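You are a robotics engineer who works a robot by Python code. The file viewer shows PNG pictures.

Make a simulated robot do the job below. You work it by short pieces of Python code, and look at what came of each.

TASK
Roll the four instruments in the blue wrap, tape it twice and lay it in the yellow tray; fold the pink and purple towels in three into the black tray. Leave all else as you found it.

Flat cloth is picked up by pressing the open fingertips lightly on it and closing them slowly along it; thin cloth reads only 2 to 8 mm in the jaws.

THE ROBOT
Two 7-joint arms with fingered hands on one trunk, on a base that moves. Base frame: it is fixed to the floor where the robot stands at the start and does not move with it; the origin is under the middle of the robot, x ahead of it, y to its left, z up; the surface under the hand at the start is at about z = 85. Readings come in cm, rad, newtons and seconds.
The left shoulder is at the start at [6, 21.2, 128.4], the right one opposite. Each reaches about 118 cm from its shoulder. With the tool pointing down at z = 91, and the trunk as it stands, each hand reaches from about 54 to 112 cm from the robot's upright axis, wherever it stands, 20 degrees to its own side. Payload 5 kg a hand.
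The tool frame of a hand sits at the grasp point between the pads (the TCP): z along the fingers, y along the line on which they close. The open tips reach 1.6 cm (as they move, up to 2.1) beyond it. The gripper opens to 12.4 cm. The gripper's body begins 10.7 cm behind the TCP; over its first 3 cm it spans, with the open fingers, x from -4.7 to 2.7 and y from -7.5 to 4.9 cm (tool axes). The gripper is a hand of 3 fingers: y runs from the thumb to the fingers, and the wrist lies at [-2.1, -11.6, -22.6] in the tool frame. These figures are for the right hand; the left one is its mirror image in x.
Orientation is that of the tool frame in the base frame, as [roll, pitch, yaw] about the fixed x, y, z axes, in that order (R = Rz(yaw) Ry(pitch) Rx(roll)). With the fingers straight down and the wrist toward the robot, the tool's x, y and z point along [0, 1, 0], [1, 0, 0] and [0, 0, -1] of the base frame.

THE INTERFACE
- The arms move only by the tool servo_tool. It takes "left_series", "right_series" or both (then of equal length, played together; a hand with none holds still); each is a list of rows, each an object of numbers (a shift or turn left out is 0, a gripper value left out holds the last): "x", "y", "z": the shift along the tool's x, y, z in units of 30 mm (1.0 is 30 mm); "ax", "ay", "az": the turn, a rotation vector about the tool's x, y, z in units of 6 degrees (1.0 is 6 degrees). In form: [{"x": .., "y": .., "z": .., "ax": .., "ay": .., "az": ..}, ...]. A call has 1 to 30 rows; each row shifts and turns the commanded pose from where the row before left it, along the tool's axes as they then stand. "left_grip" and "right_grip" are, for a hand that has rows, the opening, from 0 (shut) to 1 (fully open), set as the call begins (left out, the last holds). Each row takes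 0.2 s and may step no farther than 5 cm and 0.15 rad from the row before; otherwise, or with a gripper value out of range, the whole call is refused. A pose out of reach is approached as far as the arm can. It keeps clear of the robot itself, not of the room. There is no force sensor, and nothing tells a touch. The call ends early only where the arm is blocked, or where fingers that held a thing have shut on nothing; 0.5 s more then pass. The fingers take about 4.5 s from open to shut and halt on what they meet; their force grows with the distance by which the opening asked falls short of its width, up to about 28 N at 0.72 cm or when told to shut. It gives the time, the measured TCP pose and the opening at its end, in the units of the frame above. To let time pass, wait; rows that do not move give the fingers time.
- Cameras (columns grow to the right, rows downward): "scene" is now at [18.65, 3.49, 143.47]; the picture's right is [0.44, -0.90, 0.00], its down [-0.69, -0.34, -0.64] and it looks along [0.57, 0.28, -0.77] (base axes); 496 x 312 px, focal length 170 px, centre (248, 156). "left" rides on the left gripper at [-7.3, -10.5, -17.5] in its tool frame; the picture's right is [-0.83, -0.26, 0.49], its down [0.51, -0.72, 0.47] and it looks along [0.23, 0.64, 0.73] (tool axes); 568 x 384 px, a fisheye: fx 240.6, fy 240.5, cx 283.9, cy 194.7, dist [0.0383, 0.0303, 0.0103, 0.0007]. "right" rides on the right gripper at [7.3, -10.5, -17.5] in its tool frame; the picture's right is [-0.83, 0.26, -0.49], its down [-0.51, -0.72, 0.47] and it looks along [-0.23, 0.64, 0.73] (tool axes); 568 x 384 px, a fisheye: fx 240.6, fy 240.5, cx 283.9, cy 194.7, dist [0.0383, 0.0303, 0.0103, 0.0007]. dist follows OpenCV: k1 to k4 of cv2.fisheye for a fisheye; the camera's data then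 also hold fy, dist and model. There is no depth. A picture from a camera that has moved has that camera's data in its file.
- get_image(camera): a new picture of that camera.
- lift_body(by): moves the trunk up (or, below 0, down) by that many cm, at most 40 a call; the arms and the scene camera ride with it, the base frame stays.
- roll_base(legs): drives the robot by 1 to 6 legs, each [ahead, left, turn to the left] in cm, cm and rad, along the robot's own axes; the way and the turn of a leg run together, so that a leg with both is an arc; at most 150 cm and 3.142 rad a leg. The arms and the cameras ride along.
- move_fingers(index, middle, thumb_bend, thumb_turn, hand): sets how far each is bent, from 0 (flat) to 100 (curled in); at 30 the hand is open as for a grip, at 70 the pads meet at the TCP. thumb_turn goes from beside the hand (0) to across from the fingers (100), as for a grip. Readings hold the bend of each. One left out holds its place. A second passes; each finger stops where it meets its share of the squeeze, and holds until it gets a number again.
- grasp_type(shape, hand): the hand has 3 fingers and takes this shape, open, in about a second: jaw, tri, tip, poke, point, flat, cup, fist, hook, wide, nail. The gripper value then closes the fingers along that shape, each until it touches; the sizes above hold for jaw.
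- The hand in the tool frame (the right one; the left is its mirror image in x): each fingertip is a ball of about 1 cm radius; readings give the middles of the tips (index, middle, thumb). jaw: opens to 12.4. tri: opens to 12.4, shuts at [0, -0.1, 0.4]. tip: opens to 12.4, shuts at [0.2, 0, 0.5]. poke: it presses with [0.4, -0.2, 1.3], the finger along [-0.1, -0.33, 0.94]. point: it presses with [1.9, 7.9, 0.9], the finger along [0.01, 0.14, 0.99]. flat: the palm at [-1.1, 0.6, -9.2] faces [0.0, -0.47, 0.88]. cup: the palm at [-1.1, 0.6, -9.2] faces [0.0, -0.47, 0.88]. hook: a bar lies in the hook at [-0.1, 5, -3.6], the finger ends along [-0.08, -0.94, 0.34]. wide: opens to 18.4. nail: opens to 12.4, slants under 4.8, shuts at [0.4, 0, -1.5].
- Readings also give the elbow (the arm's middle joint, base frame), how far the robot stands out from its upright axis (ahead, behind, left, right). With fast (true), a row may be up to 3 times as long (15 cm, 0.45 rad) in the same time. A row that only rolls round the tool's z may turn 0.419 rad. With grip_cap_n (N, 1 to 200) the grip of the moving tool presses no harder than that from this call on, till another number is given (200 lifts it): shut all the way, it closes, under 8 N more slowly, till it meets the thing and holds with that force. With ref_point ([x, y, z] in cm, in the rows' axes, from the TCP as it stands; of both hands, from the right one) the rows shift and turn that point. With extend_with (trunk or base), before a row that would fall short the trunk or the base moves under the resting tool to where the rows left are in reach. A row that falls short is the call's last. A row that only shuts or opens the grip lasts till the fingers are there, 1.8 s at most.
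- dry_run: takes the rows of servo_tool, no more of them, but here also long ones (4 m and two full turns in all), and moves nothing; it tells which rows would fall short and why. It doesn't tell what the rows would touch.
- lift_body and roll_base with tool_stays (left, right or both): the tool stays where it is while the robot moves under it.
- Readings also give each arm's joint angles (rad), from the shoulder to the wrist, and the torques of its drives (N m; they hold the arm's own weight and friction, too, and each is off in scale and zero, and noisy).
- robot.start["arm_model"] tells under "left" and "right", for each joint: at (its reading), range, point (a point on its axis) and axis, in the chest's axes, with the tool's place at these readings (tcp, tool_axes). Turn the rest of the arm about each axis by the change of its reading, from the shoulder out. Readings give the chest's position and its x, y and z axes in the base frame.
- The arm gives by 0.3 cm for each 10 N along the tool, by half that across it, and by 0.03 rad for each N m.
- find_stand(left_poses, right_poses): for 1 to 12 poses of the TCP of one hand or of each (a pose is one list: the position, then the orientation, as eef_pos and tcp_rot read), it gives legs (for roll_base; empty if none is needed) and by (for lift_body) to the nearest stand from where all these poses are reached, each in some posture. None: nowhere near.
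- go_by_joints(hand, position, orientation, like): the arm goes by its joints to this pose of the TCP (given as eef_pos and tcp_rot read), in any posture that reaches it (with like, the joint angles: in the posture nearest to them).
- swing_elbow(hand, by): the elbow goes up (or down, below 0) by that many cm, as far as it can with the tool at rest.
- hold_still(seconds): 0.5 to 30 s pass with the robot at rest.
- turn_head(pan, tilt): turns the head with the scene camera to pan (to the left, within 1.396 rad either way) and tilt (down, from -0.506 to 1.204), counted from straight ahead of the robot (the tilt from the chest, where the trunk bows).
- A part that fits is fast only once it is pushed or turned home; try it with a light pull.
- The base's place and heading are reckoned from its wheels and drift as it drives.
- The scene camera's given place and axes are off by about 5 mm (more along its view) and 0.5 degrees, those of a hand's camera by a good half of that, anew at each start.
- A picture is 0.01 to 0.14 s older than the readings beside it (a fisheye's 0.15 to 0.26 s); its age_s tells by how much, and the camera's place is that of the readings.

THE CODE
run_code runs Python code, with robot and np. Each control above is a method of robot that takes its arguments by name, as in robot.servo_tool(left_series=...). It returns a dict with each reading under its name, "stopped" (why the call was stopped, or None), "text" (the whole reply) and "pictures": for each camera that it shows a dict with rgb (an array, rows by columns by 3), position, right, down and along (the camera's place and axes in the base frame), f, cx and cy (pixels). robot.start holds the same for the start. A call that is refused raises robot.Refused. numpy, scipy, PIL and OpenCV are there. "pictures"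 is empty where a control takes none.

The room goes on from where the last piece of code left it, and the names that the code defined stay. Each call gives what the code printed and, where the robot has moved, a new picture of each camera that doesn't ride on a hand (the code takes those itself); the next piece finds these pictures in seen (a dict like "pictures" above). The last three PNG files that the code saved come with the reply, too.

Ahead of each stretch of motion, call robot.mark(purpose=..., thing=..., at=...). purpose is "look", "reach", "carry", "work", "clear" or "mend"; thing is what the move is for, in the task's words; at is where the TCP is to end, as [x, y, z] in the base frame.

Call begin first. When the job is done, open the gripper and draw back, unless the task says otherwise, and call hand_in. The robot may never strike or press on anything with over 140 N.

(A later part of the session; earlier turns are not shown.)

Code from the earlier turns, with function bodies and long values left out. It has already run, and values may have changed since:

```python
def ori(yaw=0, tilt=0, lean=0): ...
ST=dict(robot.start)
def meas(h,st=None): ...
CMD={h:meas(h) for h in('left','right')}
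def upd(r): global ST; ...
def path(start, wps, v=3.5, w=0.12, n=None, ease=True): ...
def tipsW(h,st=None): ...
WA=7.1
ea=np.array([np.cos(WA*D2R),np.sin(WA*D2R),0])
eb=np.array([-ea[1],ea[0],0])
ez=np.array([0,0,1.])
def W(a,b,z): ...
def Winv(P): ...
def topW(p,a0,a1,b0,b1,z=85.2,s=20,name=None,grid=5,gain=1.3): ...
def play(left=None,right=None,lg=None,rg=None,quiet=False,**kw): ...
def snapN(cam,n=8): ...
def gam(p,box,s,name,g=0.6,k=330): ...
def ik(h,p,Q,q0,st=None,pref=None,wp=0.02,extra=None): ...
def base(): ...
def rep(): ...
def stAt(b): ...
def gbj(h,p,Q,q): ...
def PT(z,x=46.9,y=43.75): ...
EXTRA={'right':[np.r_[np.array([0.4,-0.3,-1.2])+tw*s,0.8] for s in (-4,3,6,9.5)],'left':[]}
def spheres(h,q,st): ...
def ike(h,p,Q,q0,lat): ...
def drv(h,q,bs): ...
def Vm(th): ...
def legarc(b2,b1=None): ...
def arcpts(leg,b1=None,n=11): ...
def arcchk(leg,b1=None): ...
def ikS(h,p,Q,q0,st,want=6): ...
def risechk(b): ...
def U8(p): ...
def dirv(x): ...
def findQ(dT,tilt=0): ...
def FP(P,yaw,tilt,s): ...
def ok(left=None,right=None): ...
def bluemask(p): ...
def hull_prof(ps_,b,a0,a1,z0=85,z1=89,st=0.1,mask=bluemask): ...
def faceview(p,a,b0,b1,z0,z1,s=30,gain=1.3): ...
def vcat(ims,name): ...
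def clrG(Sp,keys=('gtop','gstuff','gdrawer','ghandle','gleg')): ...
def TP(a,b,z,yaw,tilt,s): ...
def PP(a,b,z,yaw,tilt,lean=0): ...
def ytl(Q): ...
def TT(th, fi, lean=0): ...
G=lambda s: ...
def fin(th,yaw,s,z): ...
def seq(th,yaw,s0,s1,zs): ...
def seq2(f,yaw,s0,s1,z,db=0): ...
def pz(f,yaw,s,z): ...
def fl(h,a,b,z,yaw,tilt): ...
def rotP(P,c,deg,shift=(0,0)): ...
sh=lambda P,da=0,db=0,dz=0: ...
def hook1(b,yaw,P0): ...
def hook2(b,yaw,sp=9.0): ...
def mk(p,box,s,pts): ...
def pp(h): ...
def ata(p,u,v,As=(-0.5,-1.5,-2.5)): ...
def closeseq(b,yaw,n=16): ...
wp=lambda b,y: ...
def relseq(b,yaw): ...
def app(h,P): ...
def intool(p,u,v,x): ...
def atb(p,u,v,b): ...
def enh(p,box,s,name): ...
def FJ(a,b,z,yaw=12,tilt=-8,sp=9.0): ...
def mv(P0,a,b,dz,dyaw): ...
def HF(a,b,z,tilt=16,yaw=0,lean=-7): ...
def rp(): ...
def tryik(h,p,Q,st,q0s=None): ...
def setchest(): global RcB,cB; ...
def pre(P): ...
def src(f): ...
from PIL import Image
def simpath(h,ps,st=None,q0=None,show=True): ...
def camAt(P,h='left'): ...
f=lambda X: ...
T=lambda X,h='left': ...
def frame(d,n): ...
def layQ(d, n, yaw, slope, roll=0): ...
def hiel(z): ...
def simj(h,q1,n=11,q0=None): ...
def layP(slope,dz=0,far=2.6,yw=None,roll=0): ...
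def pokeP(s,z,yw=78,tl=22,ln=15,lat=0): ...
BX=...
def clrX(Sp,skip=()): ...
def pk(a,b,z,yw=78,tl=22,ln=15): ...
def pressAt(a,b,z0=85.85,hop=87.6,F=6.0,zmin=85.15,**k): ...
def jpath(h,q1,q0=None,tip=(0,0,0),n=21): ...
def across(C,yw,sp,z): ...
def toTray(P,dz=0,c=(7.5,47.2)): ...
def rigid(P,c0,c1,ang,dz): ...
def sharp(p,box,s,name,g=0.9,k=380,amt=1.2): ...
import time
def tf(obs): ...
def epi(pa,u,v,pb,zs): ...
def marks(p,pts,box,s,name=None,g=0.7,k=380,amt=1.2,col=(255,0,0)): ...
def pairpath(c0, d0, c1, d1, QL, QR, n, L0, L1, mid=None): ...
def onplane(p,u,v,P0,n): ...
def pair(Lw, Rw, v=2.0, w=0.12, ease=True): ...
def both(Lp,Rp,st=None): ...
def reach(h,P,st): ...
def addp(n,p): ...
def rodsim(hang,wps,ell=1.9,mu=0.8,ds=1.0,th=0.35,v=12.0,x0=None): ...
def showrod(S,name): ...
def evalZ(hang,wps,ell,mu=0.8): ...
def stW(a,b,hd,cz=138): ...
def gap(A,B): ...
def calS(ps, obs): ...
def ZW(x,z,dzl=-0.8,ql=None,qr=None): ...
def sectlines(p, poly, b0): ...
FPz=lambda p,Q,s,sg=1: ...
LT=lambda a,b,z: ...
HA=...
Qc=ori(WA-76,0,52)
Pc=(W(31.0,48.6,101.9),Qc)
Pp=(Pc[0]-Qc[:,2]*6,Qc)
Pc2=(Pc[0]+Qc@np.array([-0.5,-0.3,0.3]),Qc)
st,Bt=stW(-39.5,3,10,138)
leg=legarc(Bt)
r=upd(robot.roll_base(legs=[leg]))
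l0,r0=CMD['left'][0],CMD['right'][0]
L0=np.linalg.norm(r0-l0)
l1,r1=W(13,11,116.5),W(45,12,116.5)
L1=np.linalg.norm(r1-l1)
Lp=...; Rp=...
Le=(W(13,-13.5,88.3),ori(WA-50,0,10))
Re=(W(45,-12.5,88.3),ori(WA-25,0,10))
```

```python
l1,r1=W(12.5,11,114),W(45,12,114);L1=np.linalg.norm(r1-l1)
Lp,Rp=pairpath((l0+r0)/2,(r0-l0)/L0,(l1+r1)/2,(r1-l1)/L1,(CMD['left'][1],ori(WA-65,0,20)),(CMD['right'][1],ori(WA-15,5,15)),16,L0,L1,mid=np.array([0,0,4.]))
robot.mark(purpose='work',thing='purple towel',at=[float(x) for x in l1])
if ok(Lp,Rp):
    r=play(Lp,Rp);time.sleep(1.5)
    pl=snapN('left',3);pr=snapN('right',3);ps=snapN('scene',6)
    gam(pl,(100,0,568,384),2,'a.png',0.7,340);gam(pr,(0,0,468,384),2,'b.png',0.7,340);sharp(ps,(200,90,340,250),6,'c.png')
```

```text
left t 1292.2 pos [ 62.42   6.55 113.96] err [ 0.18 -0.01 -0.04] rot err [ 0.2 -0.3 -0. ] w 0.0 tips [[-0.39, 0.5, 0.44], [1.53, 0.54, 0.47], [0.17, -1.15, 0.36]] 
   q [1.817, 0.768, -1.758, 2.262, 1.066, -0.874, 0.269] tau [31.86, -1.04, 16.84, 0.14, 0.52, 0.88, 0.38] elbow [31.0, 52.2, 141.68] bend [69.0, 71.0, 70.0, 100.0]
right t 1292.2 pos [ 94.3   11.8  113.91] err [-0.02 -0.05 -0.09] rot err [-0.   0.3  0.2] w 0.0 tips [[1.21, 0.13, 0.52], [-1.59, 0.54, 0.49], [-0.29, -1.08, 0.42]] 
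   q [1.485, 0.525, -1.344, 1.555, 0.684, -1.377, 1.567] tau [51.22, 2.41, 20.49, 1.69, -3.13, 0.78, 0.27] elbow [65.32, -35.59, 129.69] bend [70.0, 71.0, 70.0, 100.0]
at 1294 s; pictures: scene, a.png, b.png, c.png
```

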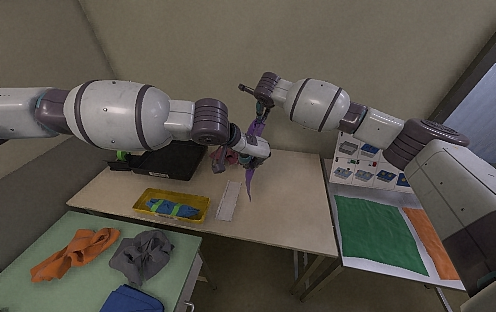

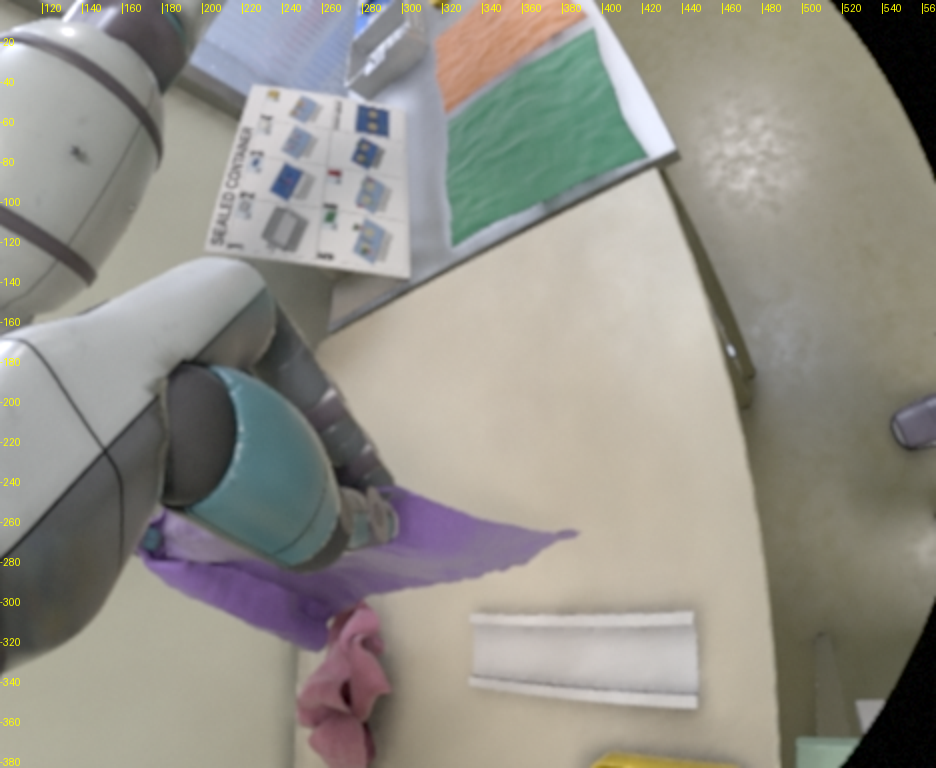

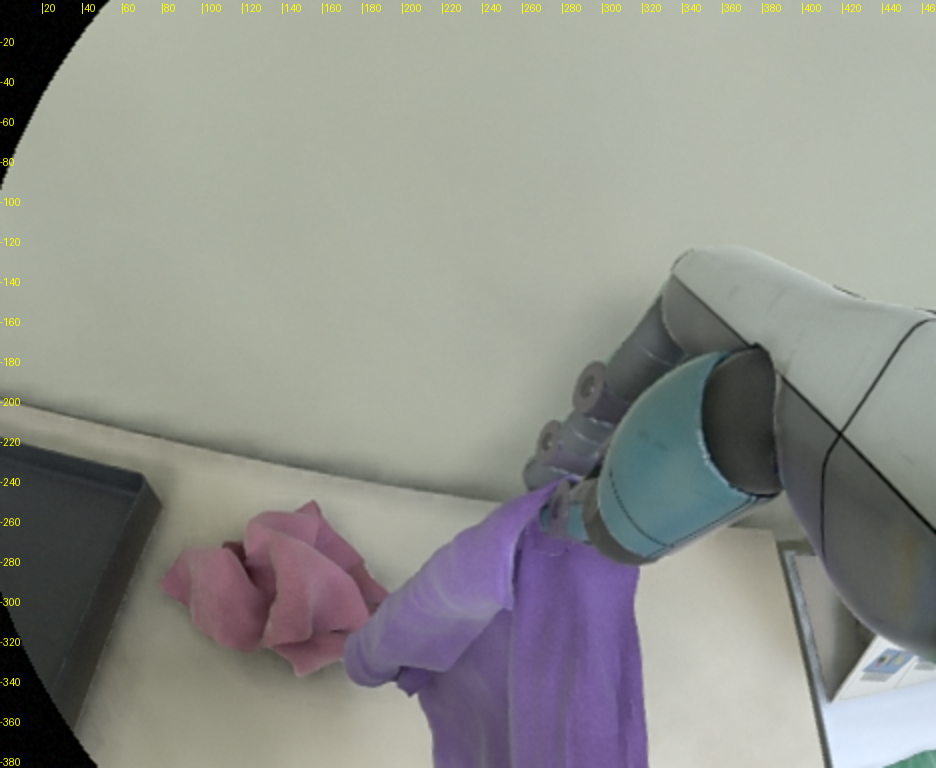

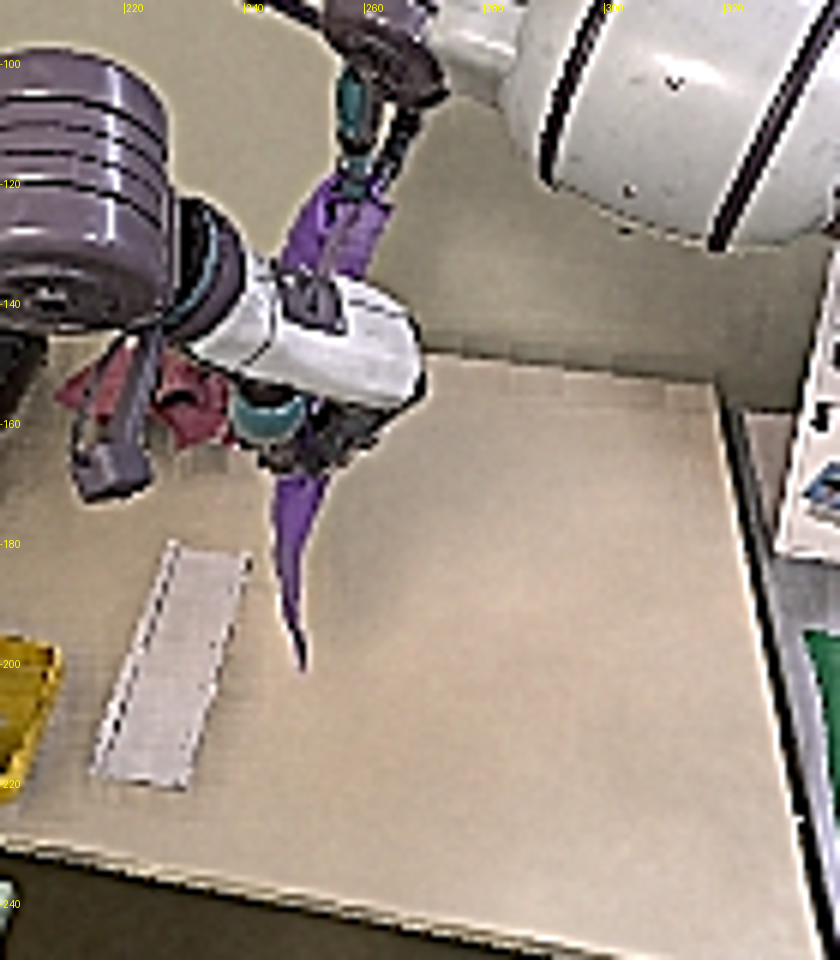

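```python
Lg=(W(10,9,113),ori(WA-68,0,20));Rg=(W(42.8,10,113),ori(WA-66,0,30))
Lp,Rp=pair([Lg],[Rg],v=2,w=0.11);both(Lp,Rp)
if ok(Lp,Rp):
    r=play(Lp,Rp);time.sleep(1.5)
    pl=snapN('left',3);pr=snapN('right',3);ps=snapN('scene',6)
    gam(pl,(100,150,468,384),3,'a.png',0.7,340);gam(pr,(150,150,468,384),3,'b.png',0.7,340);sharp(ps,(200,90,340,250),6,'c.png')
```

```text
left err [0. 0.] q [ 1.8   0.75 -1.76  2.31  1.03 -0.88  0.29] elbow [-12.  60. 141.] clr (28.0, 'rack', 12) (27.8, 'table', 12)
right err [0. 0.] q [ 1.38  0.4  -1.26  1.57  0.46 -1.89  2.4 ] elbow [ 10. -26. 125.] clr (9.1, 'wall', 13) (9.1, 'wall', 13)
between hands 3.9 rows 10
left t 1296.4 pos [ 60.19   4.29 112.98] err [ 0.17  0.05 -0.02] rot err [-0.   0.2  0.2] w 0.0 tips [[-0.39, 0.5, 0.44], [1.53, 0.54, 0.47], [0.17, -1.15, 0.36]] 
   q [1.794, 0.747, -1.758, 2.302, 1.037, -0.878, 0.286] tau [31.9, -2.61, 16.55, 2.45, 0.59, 1.1, 0.39] elbow [31.8, 51.59, 141.1] bend [69.0, 71.0, 70.0, 100.0]
right t 1296.4 pos [ 92.37   9.47 112.92] err [-0.03 -0.1  -0.08] rot err [0.  0.3 0.3] w 0.0 tips [[1.21, 0.13, 0.52], [-1.59, 0.54, 0.49], [-0.29, -1.08, 0.42]] 
   q [1.384, 0.407, -1.274, 1.567, 0.471, -1.876, 2.4] tau [51.79, 2.19, 18.19, 4.42, -3.46, 0.35, 0.31] elbow [64.69, -30.17, 125.21] bend [70.0, 71.0, 70.0, 100.0]
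at 1299 s; pictures: scene, a.png, b.png, c.png
```

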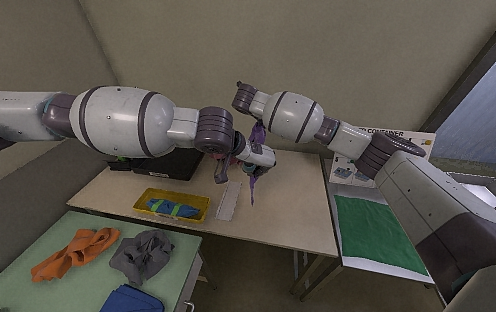

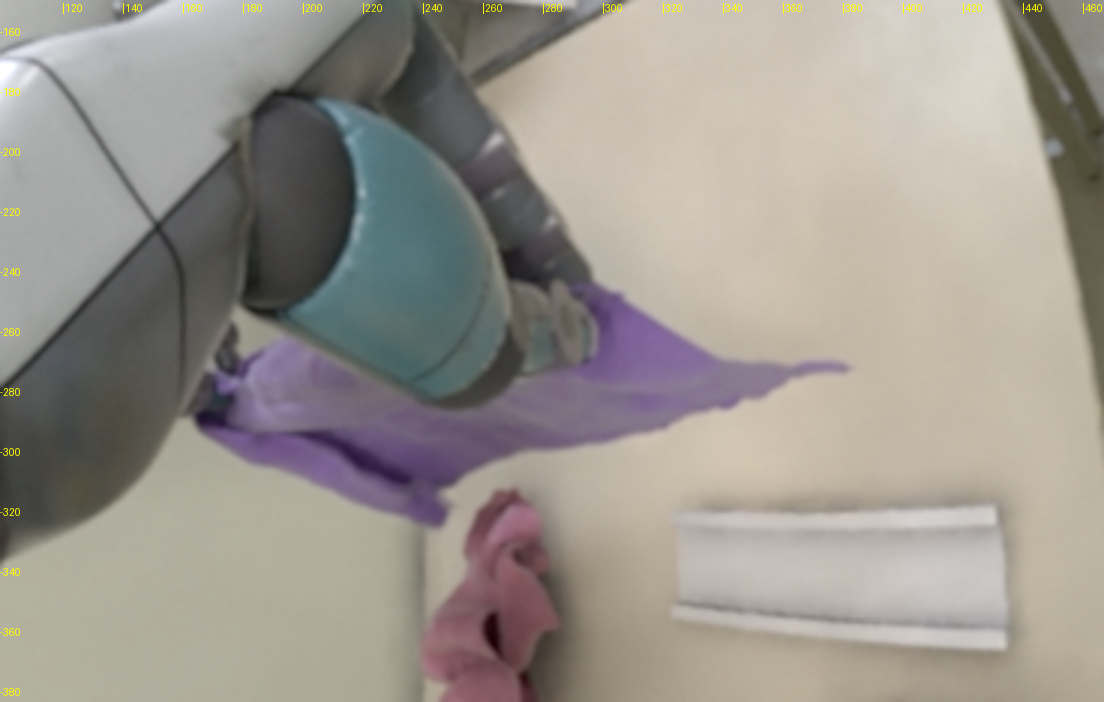

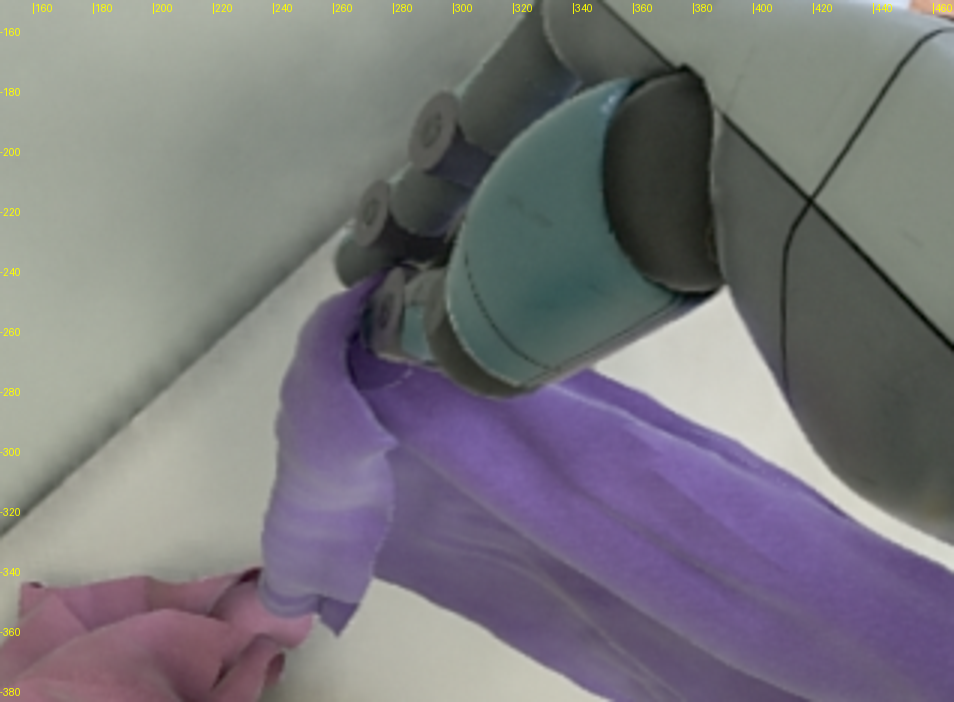

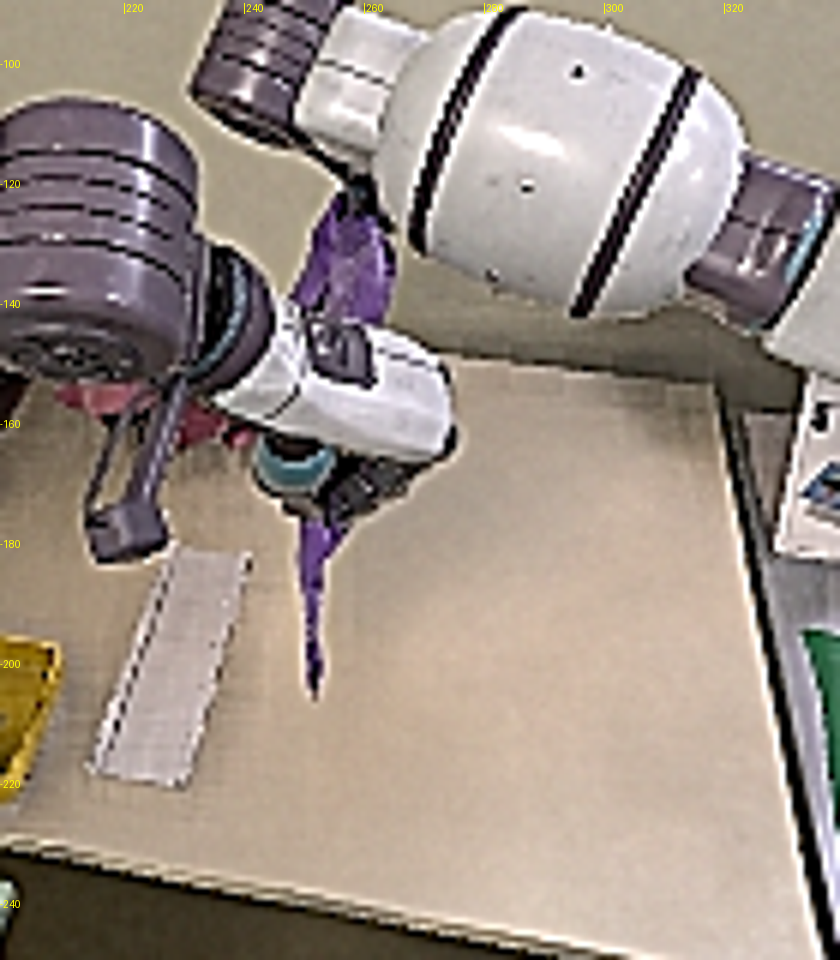

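```python
Lw=[(W(10.2,8,110),ori(WA-68,0,20)),(W(10.5,-14.5,88.2),ori(WA-62,0,14))]
Rw=[(W(43,8.7,109.3),ori(WA-66,0,30)),(W(43.3,-12.3,88.4),ori(WA-60,0,22))]
Lp,Rp=pair(Lw,Rw,v=2.0);both(Lp,Rp)
robot.mark(purpose='work',thing='purple towel',at=[float(x) for x in Lw[-1][0]])
if ok(Lp,Rp):
    r=play(Lp,Rp);time.sleep(0.5)
    pl=snapN('left',3);pr=snapN('right',3);ps=snapN('scene',6)
    gam(pl,(0,100,568,384),2,'a.png',0.7,340);gam(pr,(100,100,568,384),2,'b.png',0.7,340);topW(U8(ps),-3,58,-28,25,85.3,13,'c.png',gain=1.6)
```

```text
left err [0. 0.] q [ 1.32  0.2  -1.81  1.87  0.54 -0.97  0.65] elbow [ -1.  37. 120.] clr (8.5, 'ntab', 13) (3.1, 'table', 12)
right err [0. 0.] q [ 1.14  0.74 -1.38  1.53  0.42 -1.42  2.29] elbow [  2. -41. 119.] clr (7.0, 'sign', 15) (3.2, 'table', 12)
between hands 3.7 rows 21
left t 1303.3 pos [ 63.85 -18.93  88.23] err [0.22 0.05 0.03] rot err [ 0.  -0.2 -0.1] w 0.0 tips [[-0.39, 0.5, 0.44], [1.53, 0.54, 0.47], [0.17, -1.15, 0.36]] 
   q [1.325, 0.197, -1.815, 1.869, 0.536, -0.965, 0.648] tau [31.98, -5.42, 16.88, 8.06, 0.05, 0.87, 0.4] elbow [45.63, 30.89, 119.98] bend [69.0, 71.0, 70.0, 100.0]
right t 1303.3 pos [ 95.72 -12.59  88.3 ] err [-0.13 -0.12 -0.1 ] rot err [-0.1  0.2  0.3] w 0.0 tips [[1.21, 0.13, 0.52], [-1.59, 0.54, 0.49], [-0.29, -1.08, 0.42]] 
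   q [1.141, 0.742, -1.384, 1.539, 0.429, -1.417, 2.29] tau [45.43, 6.73, 19.11, 5.54, -3.13, 0.31, 0.3] elbow [58.49, -46.9, 118.69] bend [70.0, 71.0, 70.0, 100.0]
at 1303 s; pictures: scene, a.png, b.png, c.png
```

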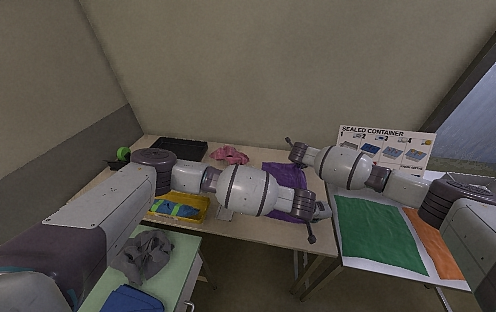

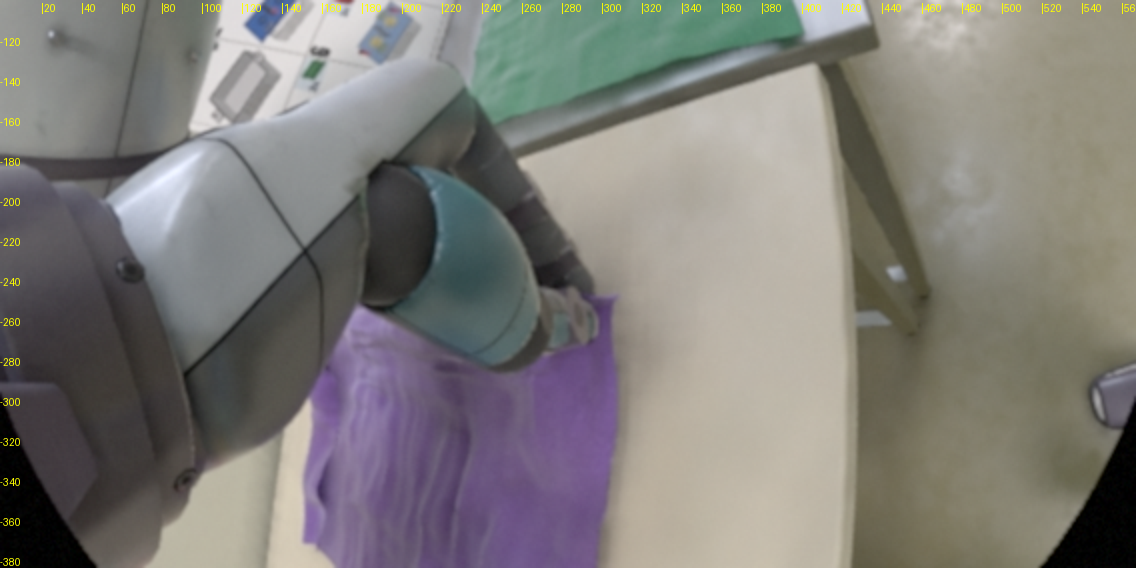

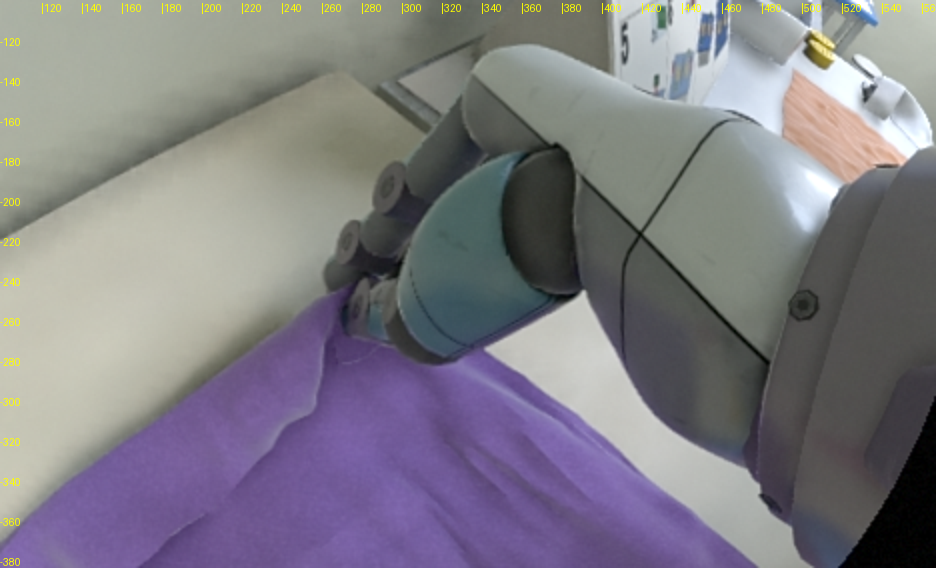

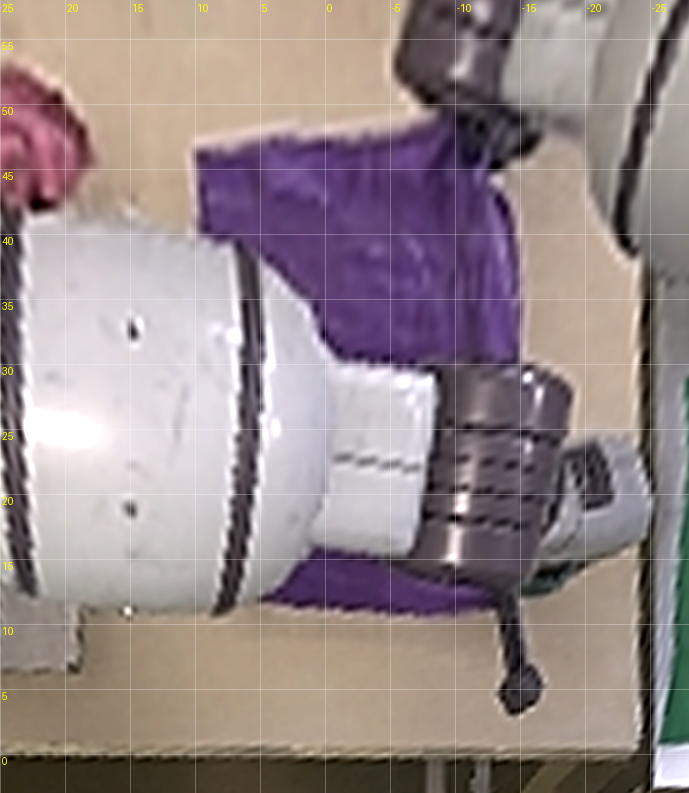

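```python
import inspect
ps=snapN('scene',6)
pl=snapN('left',4);pr=snapN('right',4)
I=topW(U8(ps),0,60,-28,50,85.3,12,'top.png',gain=1.4)
Image.fromarray(U8(ps)['rgb']).resize((1488,936),Image.LANCZOS).save('sc.png')
a=Image.fromarray(U8(pl)['rgb']);b=Image.fromarray(U8(pr)['rgb'])
J=Image.new('RGB',(1136,384));J.paste(a,(0,0));J.paste(b,(568,0));J=J.resize((1704,576),Image.LANCZOS);J.save('hands.png')
for h in('left','right'):print(h,Winv(meas(h)[0]).round(1),ytl(meas(h)[1]),[Winv(t).round(1) for t in tipsW(h)])
```

```text
left [ 10.7 -14.5  88.2] (np.float64(-62.1), np.float64(0.1), np.float64(14.2)) [array([ 10.7, -15. ,  87.7]), array([ 12.4, -14.2,  88.1]), array([ 10.4, -13.3,  87.9])]
right [ 43.2 -12.4  88.3] (np.float64(-59.7), np.float64(-0.1), np.float64(21.8)) [array([ 44.4, -11.9,  88.3]), array([ 42.3, -13.5,  87.3]), array([ 42.5, -11.5,  87.8])]
at 1303 s; pictures: top.png, sc.png, hands.png
```

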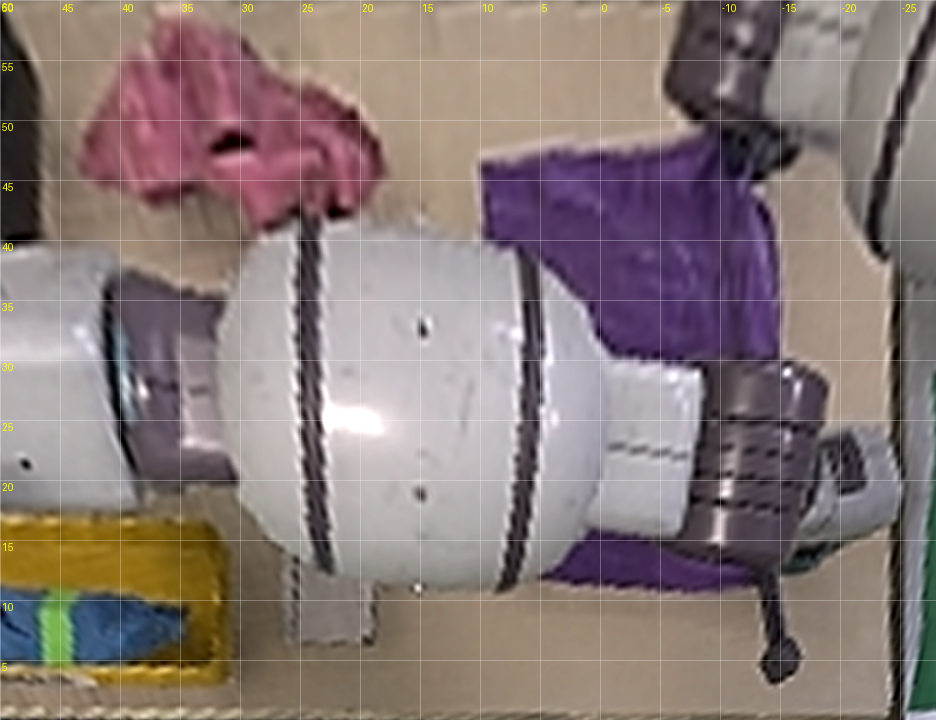

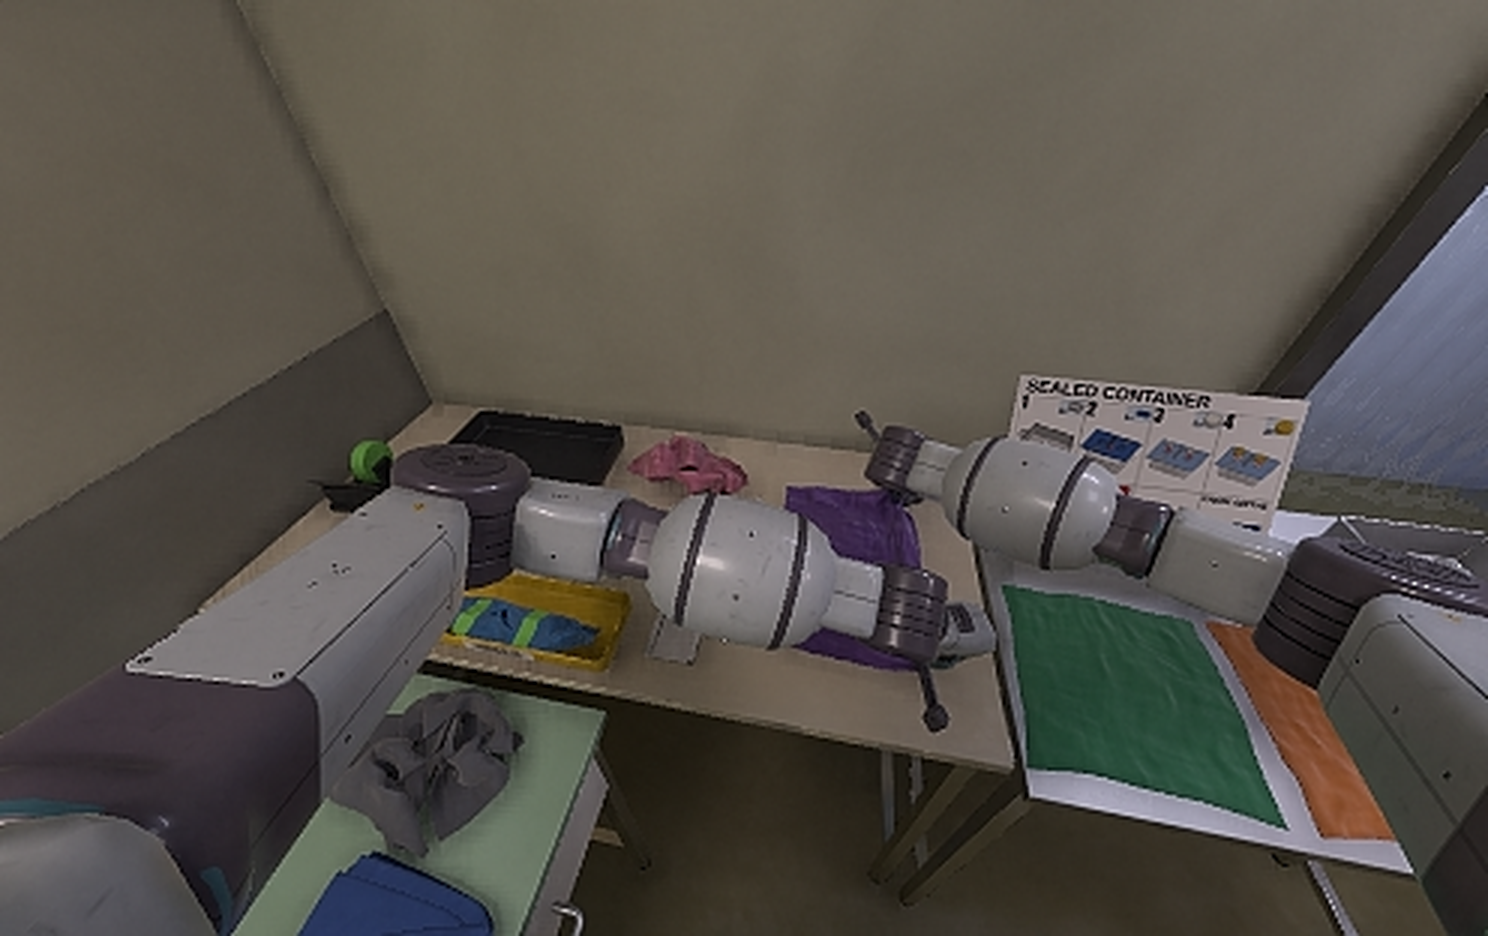

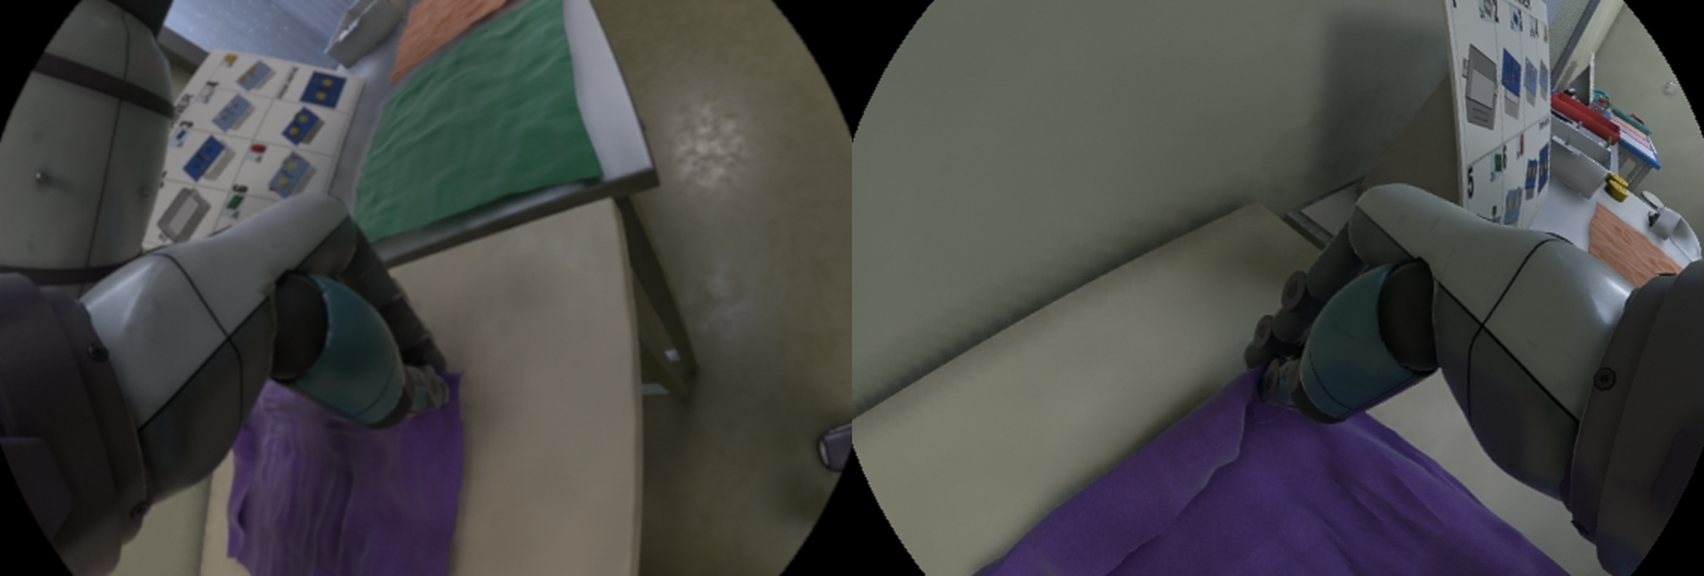

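```python
print({k:v for k,v in BX.items()})
print(EXTRA)
import itertools,time
def evalpose(h,Q,b,st,keys=((38.5,112.5),(51.5,99),(37,88.3),(24,99),(38,88.3))):
    q=np.array([1.1,0.6,-1.1,1.2,1.2,-0.8,-0.2] if h=='right' else [1.3,0.5,-1.6,1.3,0.7,-0.9,1.4]);E=[];S=[];qq=[]
    for a,z in keys:
        q,e,an,pts=ik(h,W(a,b,z),Q,q,st=st);E.append(e+20*an);S.append(spheres(h,q,st)[0]);qq.append(q)
    return max(E),S,qq
def gap(SA,SB): return min((np.linalg.norm(A[:,None,:3]-B[None,:,:3],axis=2)-A[:,None,3]-B[None,:,3]).min() for A,B in zip(SA,SB))
t0=time.time()
stT,BT=stW(-24,2.5,33,138)
resL=[];resR=[]
for yw,tl,ln in itertools.product([0,12,24,36],[0,14,28],[-24,-12,0]):
    e,S,qq=evalpose('left',ori(WA+yw,tl,ln),73.5,stT)
    if e<0.5: resL.append(((yw,tl,ln),S,min(clrX(s,skip=('table','btray')) for s in S)))
for yw,tl,ln in itertools.product([0,12,24,36,48],[0,14,28],[0,12,24,36]):
    e,S,qq=evalpose('right',ori(WA+yw,tl,ln),52.5,stT)
    if e<0.5: resR.append(((yw,tl,ln),S,min(clrX(s,skip=('table','btray')) for s in S)))
print(time.time()-t0)
print('L',[(r[0],r[2][:2]) for r in resL]);print('R',[(r[0],r[2][:2]) for r in resR])
o=[]
for l in resL:
    for r in resR:
        g=gap(l[1],r[1])
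        if g>0.5:o.append((abs(l[0][0])+abs(r[0][0]),l[0],r[0],round(g,1)))
o.sort();print(o[:30])
```

```text
{'table': (array([51.3, -6. ,  0. ]), array([[ 0.99121554, -0.13225639,  0.        ],
       [ 0.13225639,  0.99121554,  0.        ],
       [ 0.        ,  0.        ,  1.        ]]), array([ -0.8, -24. ,  82.6]), array([ 60., 100.,  85.])), 'rack': (array([51.3, -6. ,  0. ]), array([[ 0.99121554, -0.13225639,  0.        ],
       [ 0.13225639,  0.99121554,  0.        ],
       [ 0.        ,  0.        ,  1.        ]]), array([ 5, 19, 85]), array([28. , 27.5, 86.7])), 'ytray': (array([51.3, -6. ,  0. ]), array([[ 0.99121554, -0.13225639,  0.        ],
       [ 0.13225639,  0.99121554,  0.        ],
       [ 0.        ,  0.        ,  1.        ]]), array([ 1.5, 31. , 85. ]), array([16.5, 66. , 89. ])), 'wall': (array([51.3, -6. ,  0. ]), array([[ 0.99121554, -0.13225639,  0.        ],
       [ 0.13225639,  0.99121554,  0.        ],
       [ 0.        ,  0.        ,  1.        ]]), array([  59, -200,    0]), array([ 80., 200., 250.])), 'lwall': (array([51.3, -6. ,  0. ]), array([[ 0.99121554, -0.13225639,  0.        ],
       [ 0.13225639,  0.99121554,  0.        ],
       [ 0.        ,  0.        ,  1.        ]]), array([-200,  100,    0]), array([ 80., 130., 250.])), 'sign': (array([87.57848877, -1.15941612, 85.2       ]), array([[ 0.87030874, -0.13225639,  0.47441642],
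       [ 0.11612398,  0.99121554,  0.06330067],
       [-0.47862085,  0.        ,  0.87802169]]), array([ -0.5, -67. ,   0. ]), array([  1.5, -26.3,  31. ])), 'ntab': (array([51.3, -6. ,  0. ]), array([[ 0.99121554, -0.13225639,  0.        ],
       [ 0.13225639,  0.99121554,  0.        ],
       [ 0.        ,  0.        ,  1.        ]]), array([  -1, -120,   80]), array([ 60., -25.,  85.])), 'gstuff': (array([42. , 28.2,  0. ]), array([[ 0.98927233, -0.14608303,  0.        ],
       [ 0.14608303,  0.98927233,  0.        ],
       [ 0.        ,  0.        ,  1.        ]]), array([-100.,    0.,   80.]), array([ 0., 60., 87.])), 'gtop': (array([42. , 28.2,  0. ]), array([[ 0.98927233, -0.14608303,  0.        ],
       [ 0.14608303,  0.98927233,  0.        ],
       [ 0.        ,  0.        ,  1.        ]]), array([-128. ,   -4.5,   77. ]), array([ 4., 62., 81.])), 'btray': (array([51.3, -6. ,  0. ]), array([[ 0.99121554, -0.13225639,  0.        ],
       [ 0.13225639,  0.99121554,  0.        ],
       [ 0.        ,  0.        ,  1.        ]]), array([22.6, 46.4, 85. ]), array([52.8, 80.2, 90. ]))}
{'right': [], 'left': []}
42.066773653030396
L [((0, 14, 0), (3.0, 'wall')), ((0, 28, -12), (4.7, 'wall')), ((0, 28, 0), (4.7, 'wall')), ((12, 14, -12), (3.2, 'wall')), ((12, 14, 0), (2.9, 'wall')), ((12, 28, -24), (5.2, 'wall')), ((12, 28, -12), (4.9, 'wall')), ((12, 28, 0), (4.6, 'wall')), ((24, 0, 0), (1.4, 'wall')), ((24, 14, -24), (4.1, 'wall')), ((24, 14, -12), (3.6, 'wall')), ((24, 14, 0), (3.0, 'wall')), ((24, 28, -24), (5.7, 'wall')), ((24, 28, -12), (5.2, 'wall')), ((24, 28, 0), (4.5, 'wall')), ((36, 0, -24), (3.3, 'wall')), ((36, 0, -12), (2.5, 'wall')), ((36, 0, 0), (1.7, 'wall')), ((36, 14, -24), (4.7, 'wall')), ((36, 14, -12), (3.9, 'wall')), ((36, 14, 0), (3.0, 'wall')),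 ((36, 28, -24), (5.4, 'ytray')), ((36, 28, -12), (5.3, 'wall')), ((36, 28, 0), (4.4, 'wall'))]
R [((0, 0, 0), (1.3, 'wall')), ((0, 0, 12), (1.3, 'wall')), ((0, 0, 24), (1.3, 'wall')), ((0, 0, 36), (1.3, 'wall')), ((0, 14, 0), (3.0, 'wall')), ((0, 14, 12), (3.0, 'wall')), ((0, 14, 24), (3.0, 'wall')), ((0, 14, 36), (3.0, 'wall')), ((0, 28, 0), (4.7, 'wall')), ((0, 28, 12), (4.7, 'wall')), ((0, 28, 24), (4.7, 'wall')), ((0, 28, 36), (2.7, 'ytray')), ((12, 0, 0), (1.4, 'wall')), ((12, 0, 12), (1.1, 'wall')), ((12, 0, 24), (0.9, 'wall')), ((12, 0, 36), (0.6, 'wall')), ((12, 14, 0), (3.1, 'wall')), ((12, 14, 12), (2.7, 'wall')), ((12, 14, 24), (2.5, 'wall')), ((12, 14, 36), (2.2, 'wall')), ((12, 28, 0), (4.8, 'wall')), ((12, 28, 12), (4.4, 'wall')), ((12, 28, 24), (4.1, 'wall')), ((12, 28, 36), (2.9, 'rack')), ((24, 0, 0), (1.7, 'wall')), ((24, 0, 12), (1.1, 'wall')), ((24, 0, 24), (0.2, 'wall')), ((24, 0, 36), (-0.6, 'wall')), ((24, 14, 0), (3.2, 'wall')), ((24, 14, 12), (2.6, 'wall')), ((24, 14, 24), (2.0, 'wall')), ((24, 14, 36), (1.5, 'wall')), ((24, 28, 0), (4.8, 'wall')), ((24, 28, 12), (4.2, 'wall')), ((24, 28, 24), (3.6, 'wall')), ((24, 28, 36), (2.2, 'rack')), ((36, 0, 0), (1.9, 'wall')), ((36, 0, 12), (0.5, 'wall')), ((36, 0, 24), (-0.8, 'wall')), ((36, 0, 36), (-2.0, 'wall')), ((36, 14, 0), (3.4, 'wall')), ((36, 14, 12), (2.5, 'wall')), ((36, 14, 24), (1.5, 'wall')), ((36, 14, 36), (0.4, 'wall')), ((36, 28, 0), (4.8, 'wall')), ((36, 28, 12), (3.9, 'wall')), ((36, 28, 24), (3.1, 'wall')), ((36, 28, 36), (2.3, 'wall')), ((48, 0, 0), (1.8, 'wall')), ((48, 0, 12), (0.1, 'wall')), ((48, 0, 24), (-1.6, 'wall')), ((48, 0, 36), (-3.1, 'wall')), ((48, 14, 0), (3.6, 'wall')), ((48, 14, 12), (2.0, 'wall')), ((48, 14, 24), (0.3, 'wall')), ((48, 14, 36), (-1.1, 'wall')), ((48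, 28, 0), (4.8, 'wall')), ((48, 28, 12), (3.7, 'wall')), ((48, 28, 24), (2.4, 'wall')), ((48, 28, 36), (1.1, 'wall'))]
[(0, (0, 14, 0), (0, 0, 0), np.float64(1.5)), (0, (0, 14, 0), (0, 0, 12), np.float64(5.1)), (0, (0, 14, 0), (0, 0, 24), np.float64(8.8)), (0, (0, 14, 0), (0, 0, 36), np.float64(12.3)), (0, (0, 14, 0), (0, 14, 12), np.float64(3.0)), (0, (0, 14, 0), (0, 14, 24), np.float64(6.4)), (0, (0, 14, 0), (0, 14, 36), np.float64(9.8)), (0, (0, 14, 0), (0, 28, 0), np.float64(1.5)), (0, (0, 14, 0), (0, 28, 12), np.float64(3.0)), (0, (0, 14, 0), (0, 28, 24), np.float64(5.3)), (0, (0, 14, 0), (0, 28, 36), np.float64(7.8)), (0, (0, 28, -12), (0, 0, 0), np.float64(6.0)), (0, (0, 28, -12), (0, 0, 12), np.float64(9.3)), (0, (0, 28, -12), (0, 0, 24), np.float64(12.7)), (0, (0, 28, -12), (0, 0, 36), np.float64(16.0)), (0, (0, 28, -12), (0, 14, 0), np.float64(3.0)), (0, (0, 28, -12), (0, 14, 12), np.float64(6.3)), (0, (0, 28, -12), (0, 14, 24), np.float64(9.6)), (0, (0, 28, -12), (0, 14, 36), np.float64(12.7)), (0, (0, 28, -12), (0, 28, 0), np.float64(2.2)), (0, (0, 28, -12), (0, 28, 12), np.float64(4.5)), (0, (0, 28, -12), (0, 28, 24), np.float64(7.1)), (0, (0, 28, -12), (0, 28, 36), np.float64(9.8)), (0, (0, 28, 0), (0, 0, 0), np.float64(5.2)), (0, (0, 28, 0), (0, 0, 12), np.float64(8.2)), (0, (0, 28, 0), (0, 0, 24), np.float64(11.3)), (0, (0, 28, 0), (0, 0, 36), np.float64(14.3)), (0, (0, 28, 0), (0, 14, 0), np.float64(1.5)), (0, (0, 28, 0), (0, 14, 12), np.float64(4.7)), (0, (0, 28, 0), (0, 14, 24), np.float64(7.8))]
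at 1303 s; pictures: none, as the robot has not moved
```

```python
L0=CMD['left'];R0c=CMD['right']
robot.mark(purpose='clear',thing='purple towel',at=list(L0[0]+[0,0,6]))
# open while sinking a little and pulling the hem flat
La=(L0[0]-0.5*ez-0.5*eb,L0[1]);Ra=(R0c[0]-0.5*ez-0.5*eb,R0c[1])
Lp=path(L0,[La],n=3,ease=False)+[La]*5;Rp=path(R0c,[Ra],n=3,ease=False)+[Ra]*5
QLp=ori(WA,0,-6);QRp=ori(WA,0,6)
Lw=[(La[0]+5*ez,La[1]),(W(15,-2,98),ori(WA-30,0,0)),(W(23.5,8.5,98),QLp)]
Rw=[(Ra[0]+5*ez,Ra[1]),(W(37,-16,98),ori(WA-32,0,16)),(W(23.5,-13.5,98),QRp)]
c=dict(CMD);CMD['left']=La;CMD['right']=Ra
Lq,Rq=pair(Lw,Rw,v=2.2,w=0.11);CMD.update(c)
both(Lp+Lq,Rp+Rq);print(len(Lq));print(ok(Lp+Lq,Rp+Rq))
```

```text
left err [0. 0.] q [ 1.29  0.55 -1.48  1.92  0.63 -1.25  1.3 ] elbow [ -8.  52. 122.] clr (7.8, 'ntab', 13) (2.6, 'table', 12)
right err [0. 0.] q [ 1.26  1.17 -1.49  2.14  0.64 -1.11  1.4 ] elbow [ -8. -56. 129.] clr (5.7, 'sign', 13) (2.7, 'table', 12)
between hands 4.0 rows 26
18
True
at 1303 s; pictures: scene
```

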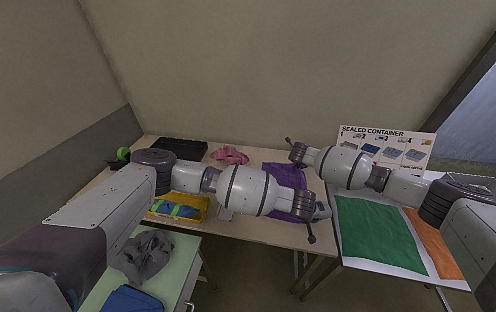

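```python
La=(L0[0]-0.3*ez-0.5*eb,L0[1]);Ra=(R0c[0]-0.5*eb,R0c[1])
Lp=path(L0,[La],n=3,ease=False)+[La]*4;Rp=path(R0c,[Ra],n=3,ease=False)+[Ra]*4
robot.mark(purpose='clear',thing='purple towel',at=list(La[0]))
play(Lp,Rp,lg=G(6.8),rg=G(6.8))
Lw=[(La[0]+5*ez,La[1]),(W(15,-2,98),ori(WA-30,0,0)),(W(23.5,8.5,98),QLp)]
Rw=[(Ra[0]+5*ez,Ra[1]),(W(37,-16,98),ori(WA-32,0,16)),(W(23.5,-13.5,98),QRp)]
Lq,Rq=pair(Lw,Rw,v=2.2,w=0.11)
robot.mark(purpose='reach',thing='purple towel',at=list(Lw[-1][0]))
play(Lq,Rq)
ps=snapN('scene',6);pl=snapN('left',4);pr=snapN('right',4)
I=topW(U8(ps),0,60,-28,30,85.3,12,None,gain=1.4)
a=topW(U8(pl),0,60,-28,30,85.3,12,None,gain=1.5);b=topW(U8(pr),0,60,-28,30,85.3,12,None,gain=1.5)
def cat(ims,name):
    J=Image.new('RGB',(sum(i.width for i in ims),max(i.height for i in ims)));x=0
    for i in ims:J.paste(i,(x,0));x+=i.width
    J.save(name)
cat([a,I,b],'top.png')
def hands(pl,pr,name='hands.png',g=1.3,s=1.5):
    cat([Image.fromarray(np.clip(U8(p)['rgb']*float(g),0,255).astype(np.uint8)).resize((int(568*s),int(384*s)),Image.LANCZOS) for p in(pl,pr)],name)
hands(pl,pr)
```

```text
left t 1304.8 pos [ 63.8  -19.51  87.92] err [ 0.11 -0.03  0.02] rot err [-0.1 -0.4 -0.1] w 4.68 tips [[-0.76, 3.27, 0.53], [1.54, 3.42, 0.47], [-0.04, -3.46, 0.46]] 
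   q [1.316, 0.188, -1.815, 1.861, 0.527, -0.965, 0.651] tau [35.04, -3.89, 18.02, 6.2, -0.74, 0.61, 0.15] elbow [45.6, 30.49, 119.61] bend [55.0, 55.0, 56.0, 100.0]
right t 1304.8 pos [ 95.92 -12.99  88.39] err [ 0.01 -0.03 -0.01] rot err [0.  0.  0.2] w 4.69 tips [[0.89, 3.4, 0.48], [-1.51, 3.36, 0.46], [0.02, -3.53, 0.41]] 
   q [1.14, 0.747, -1.382, 1.539, 0.426, -1.412, 2.29] tau [44.7, 5.78, 17.33, 6.52, -2.17, -0.03, 0.25] elbow [58.42, -47.2, 118.81] bend [55.0, 55.0, 55.0, 100.0]
left t 1308.9 pos [73.52  5.58 98.02] err [0.05 0.05 0.02] rot err [-0.2  0.2  0. ] w 4.68 tips [[-0.76, 3.27, 0.53], [1.54, 3.42, 0.47], [-0.04, -3.46, 0.46]] 
   q [1.292, 0.553, -1.482, 1.916, 0.634, -1.25, 1.3] tau [37.85, 0.47, 18.35, 5.16, -0.91, 0.38, 0.17] elbow [36.09, 44.81, 121.61] bend [55.0, 55.0, 56.0, 100.0]
right t 1308.9 pos [ 76.39 -16.3   98.09] err [ 0.01 -0.03  0.09] rot err [-0.1 -0.1  0.2] w 4.69 tips [[0.89, 3.4, 0.48], [-1.51, 3.36, 0.46], [-0.05, -3.4, 0.4]] 
   q [1.244, 1.171, -1.47, 2.14, 0.637, -1.112, 1.395] tau [30.46, 8.07, 17.67, 7.86, -1.47, 0.43, 0.27] elbow [50.5, -63.09, 128.72] bend [55.0, 55.0, 55.0, 100.0]
at 1309 s; pictures: scene, hands.png
```

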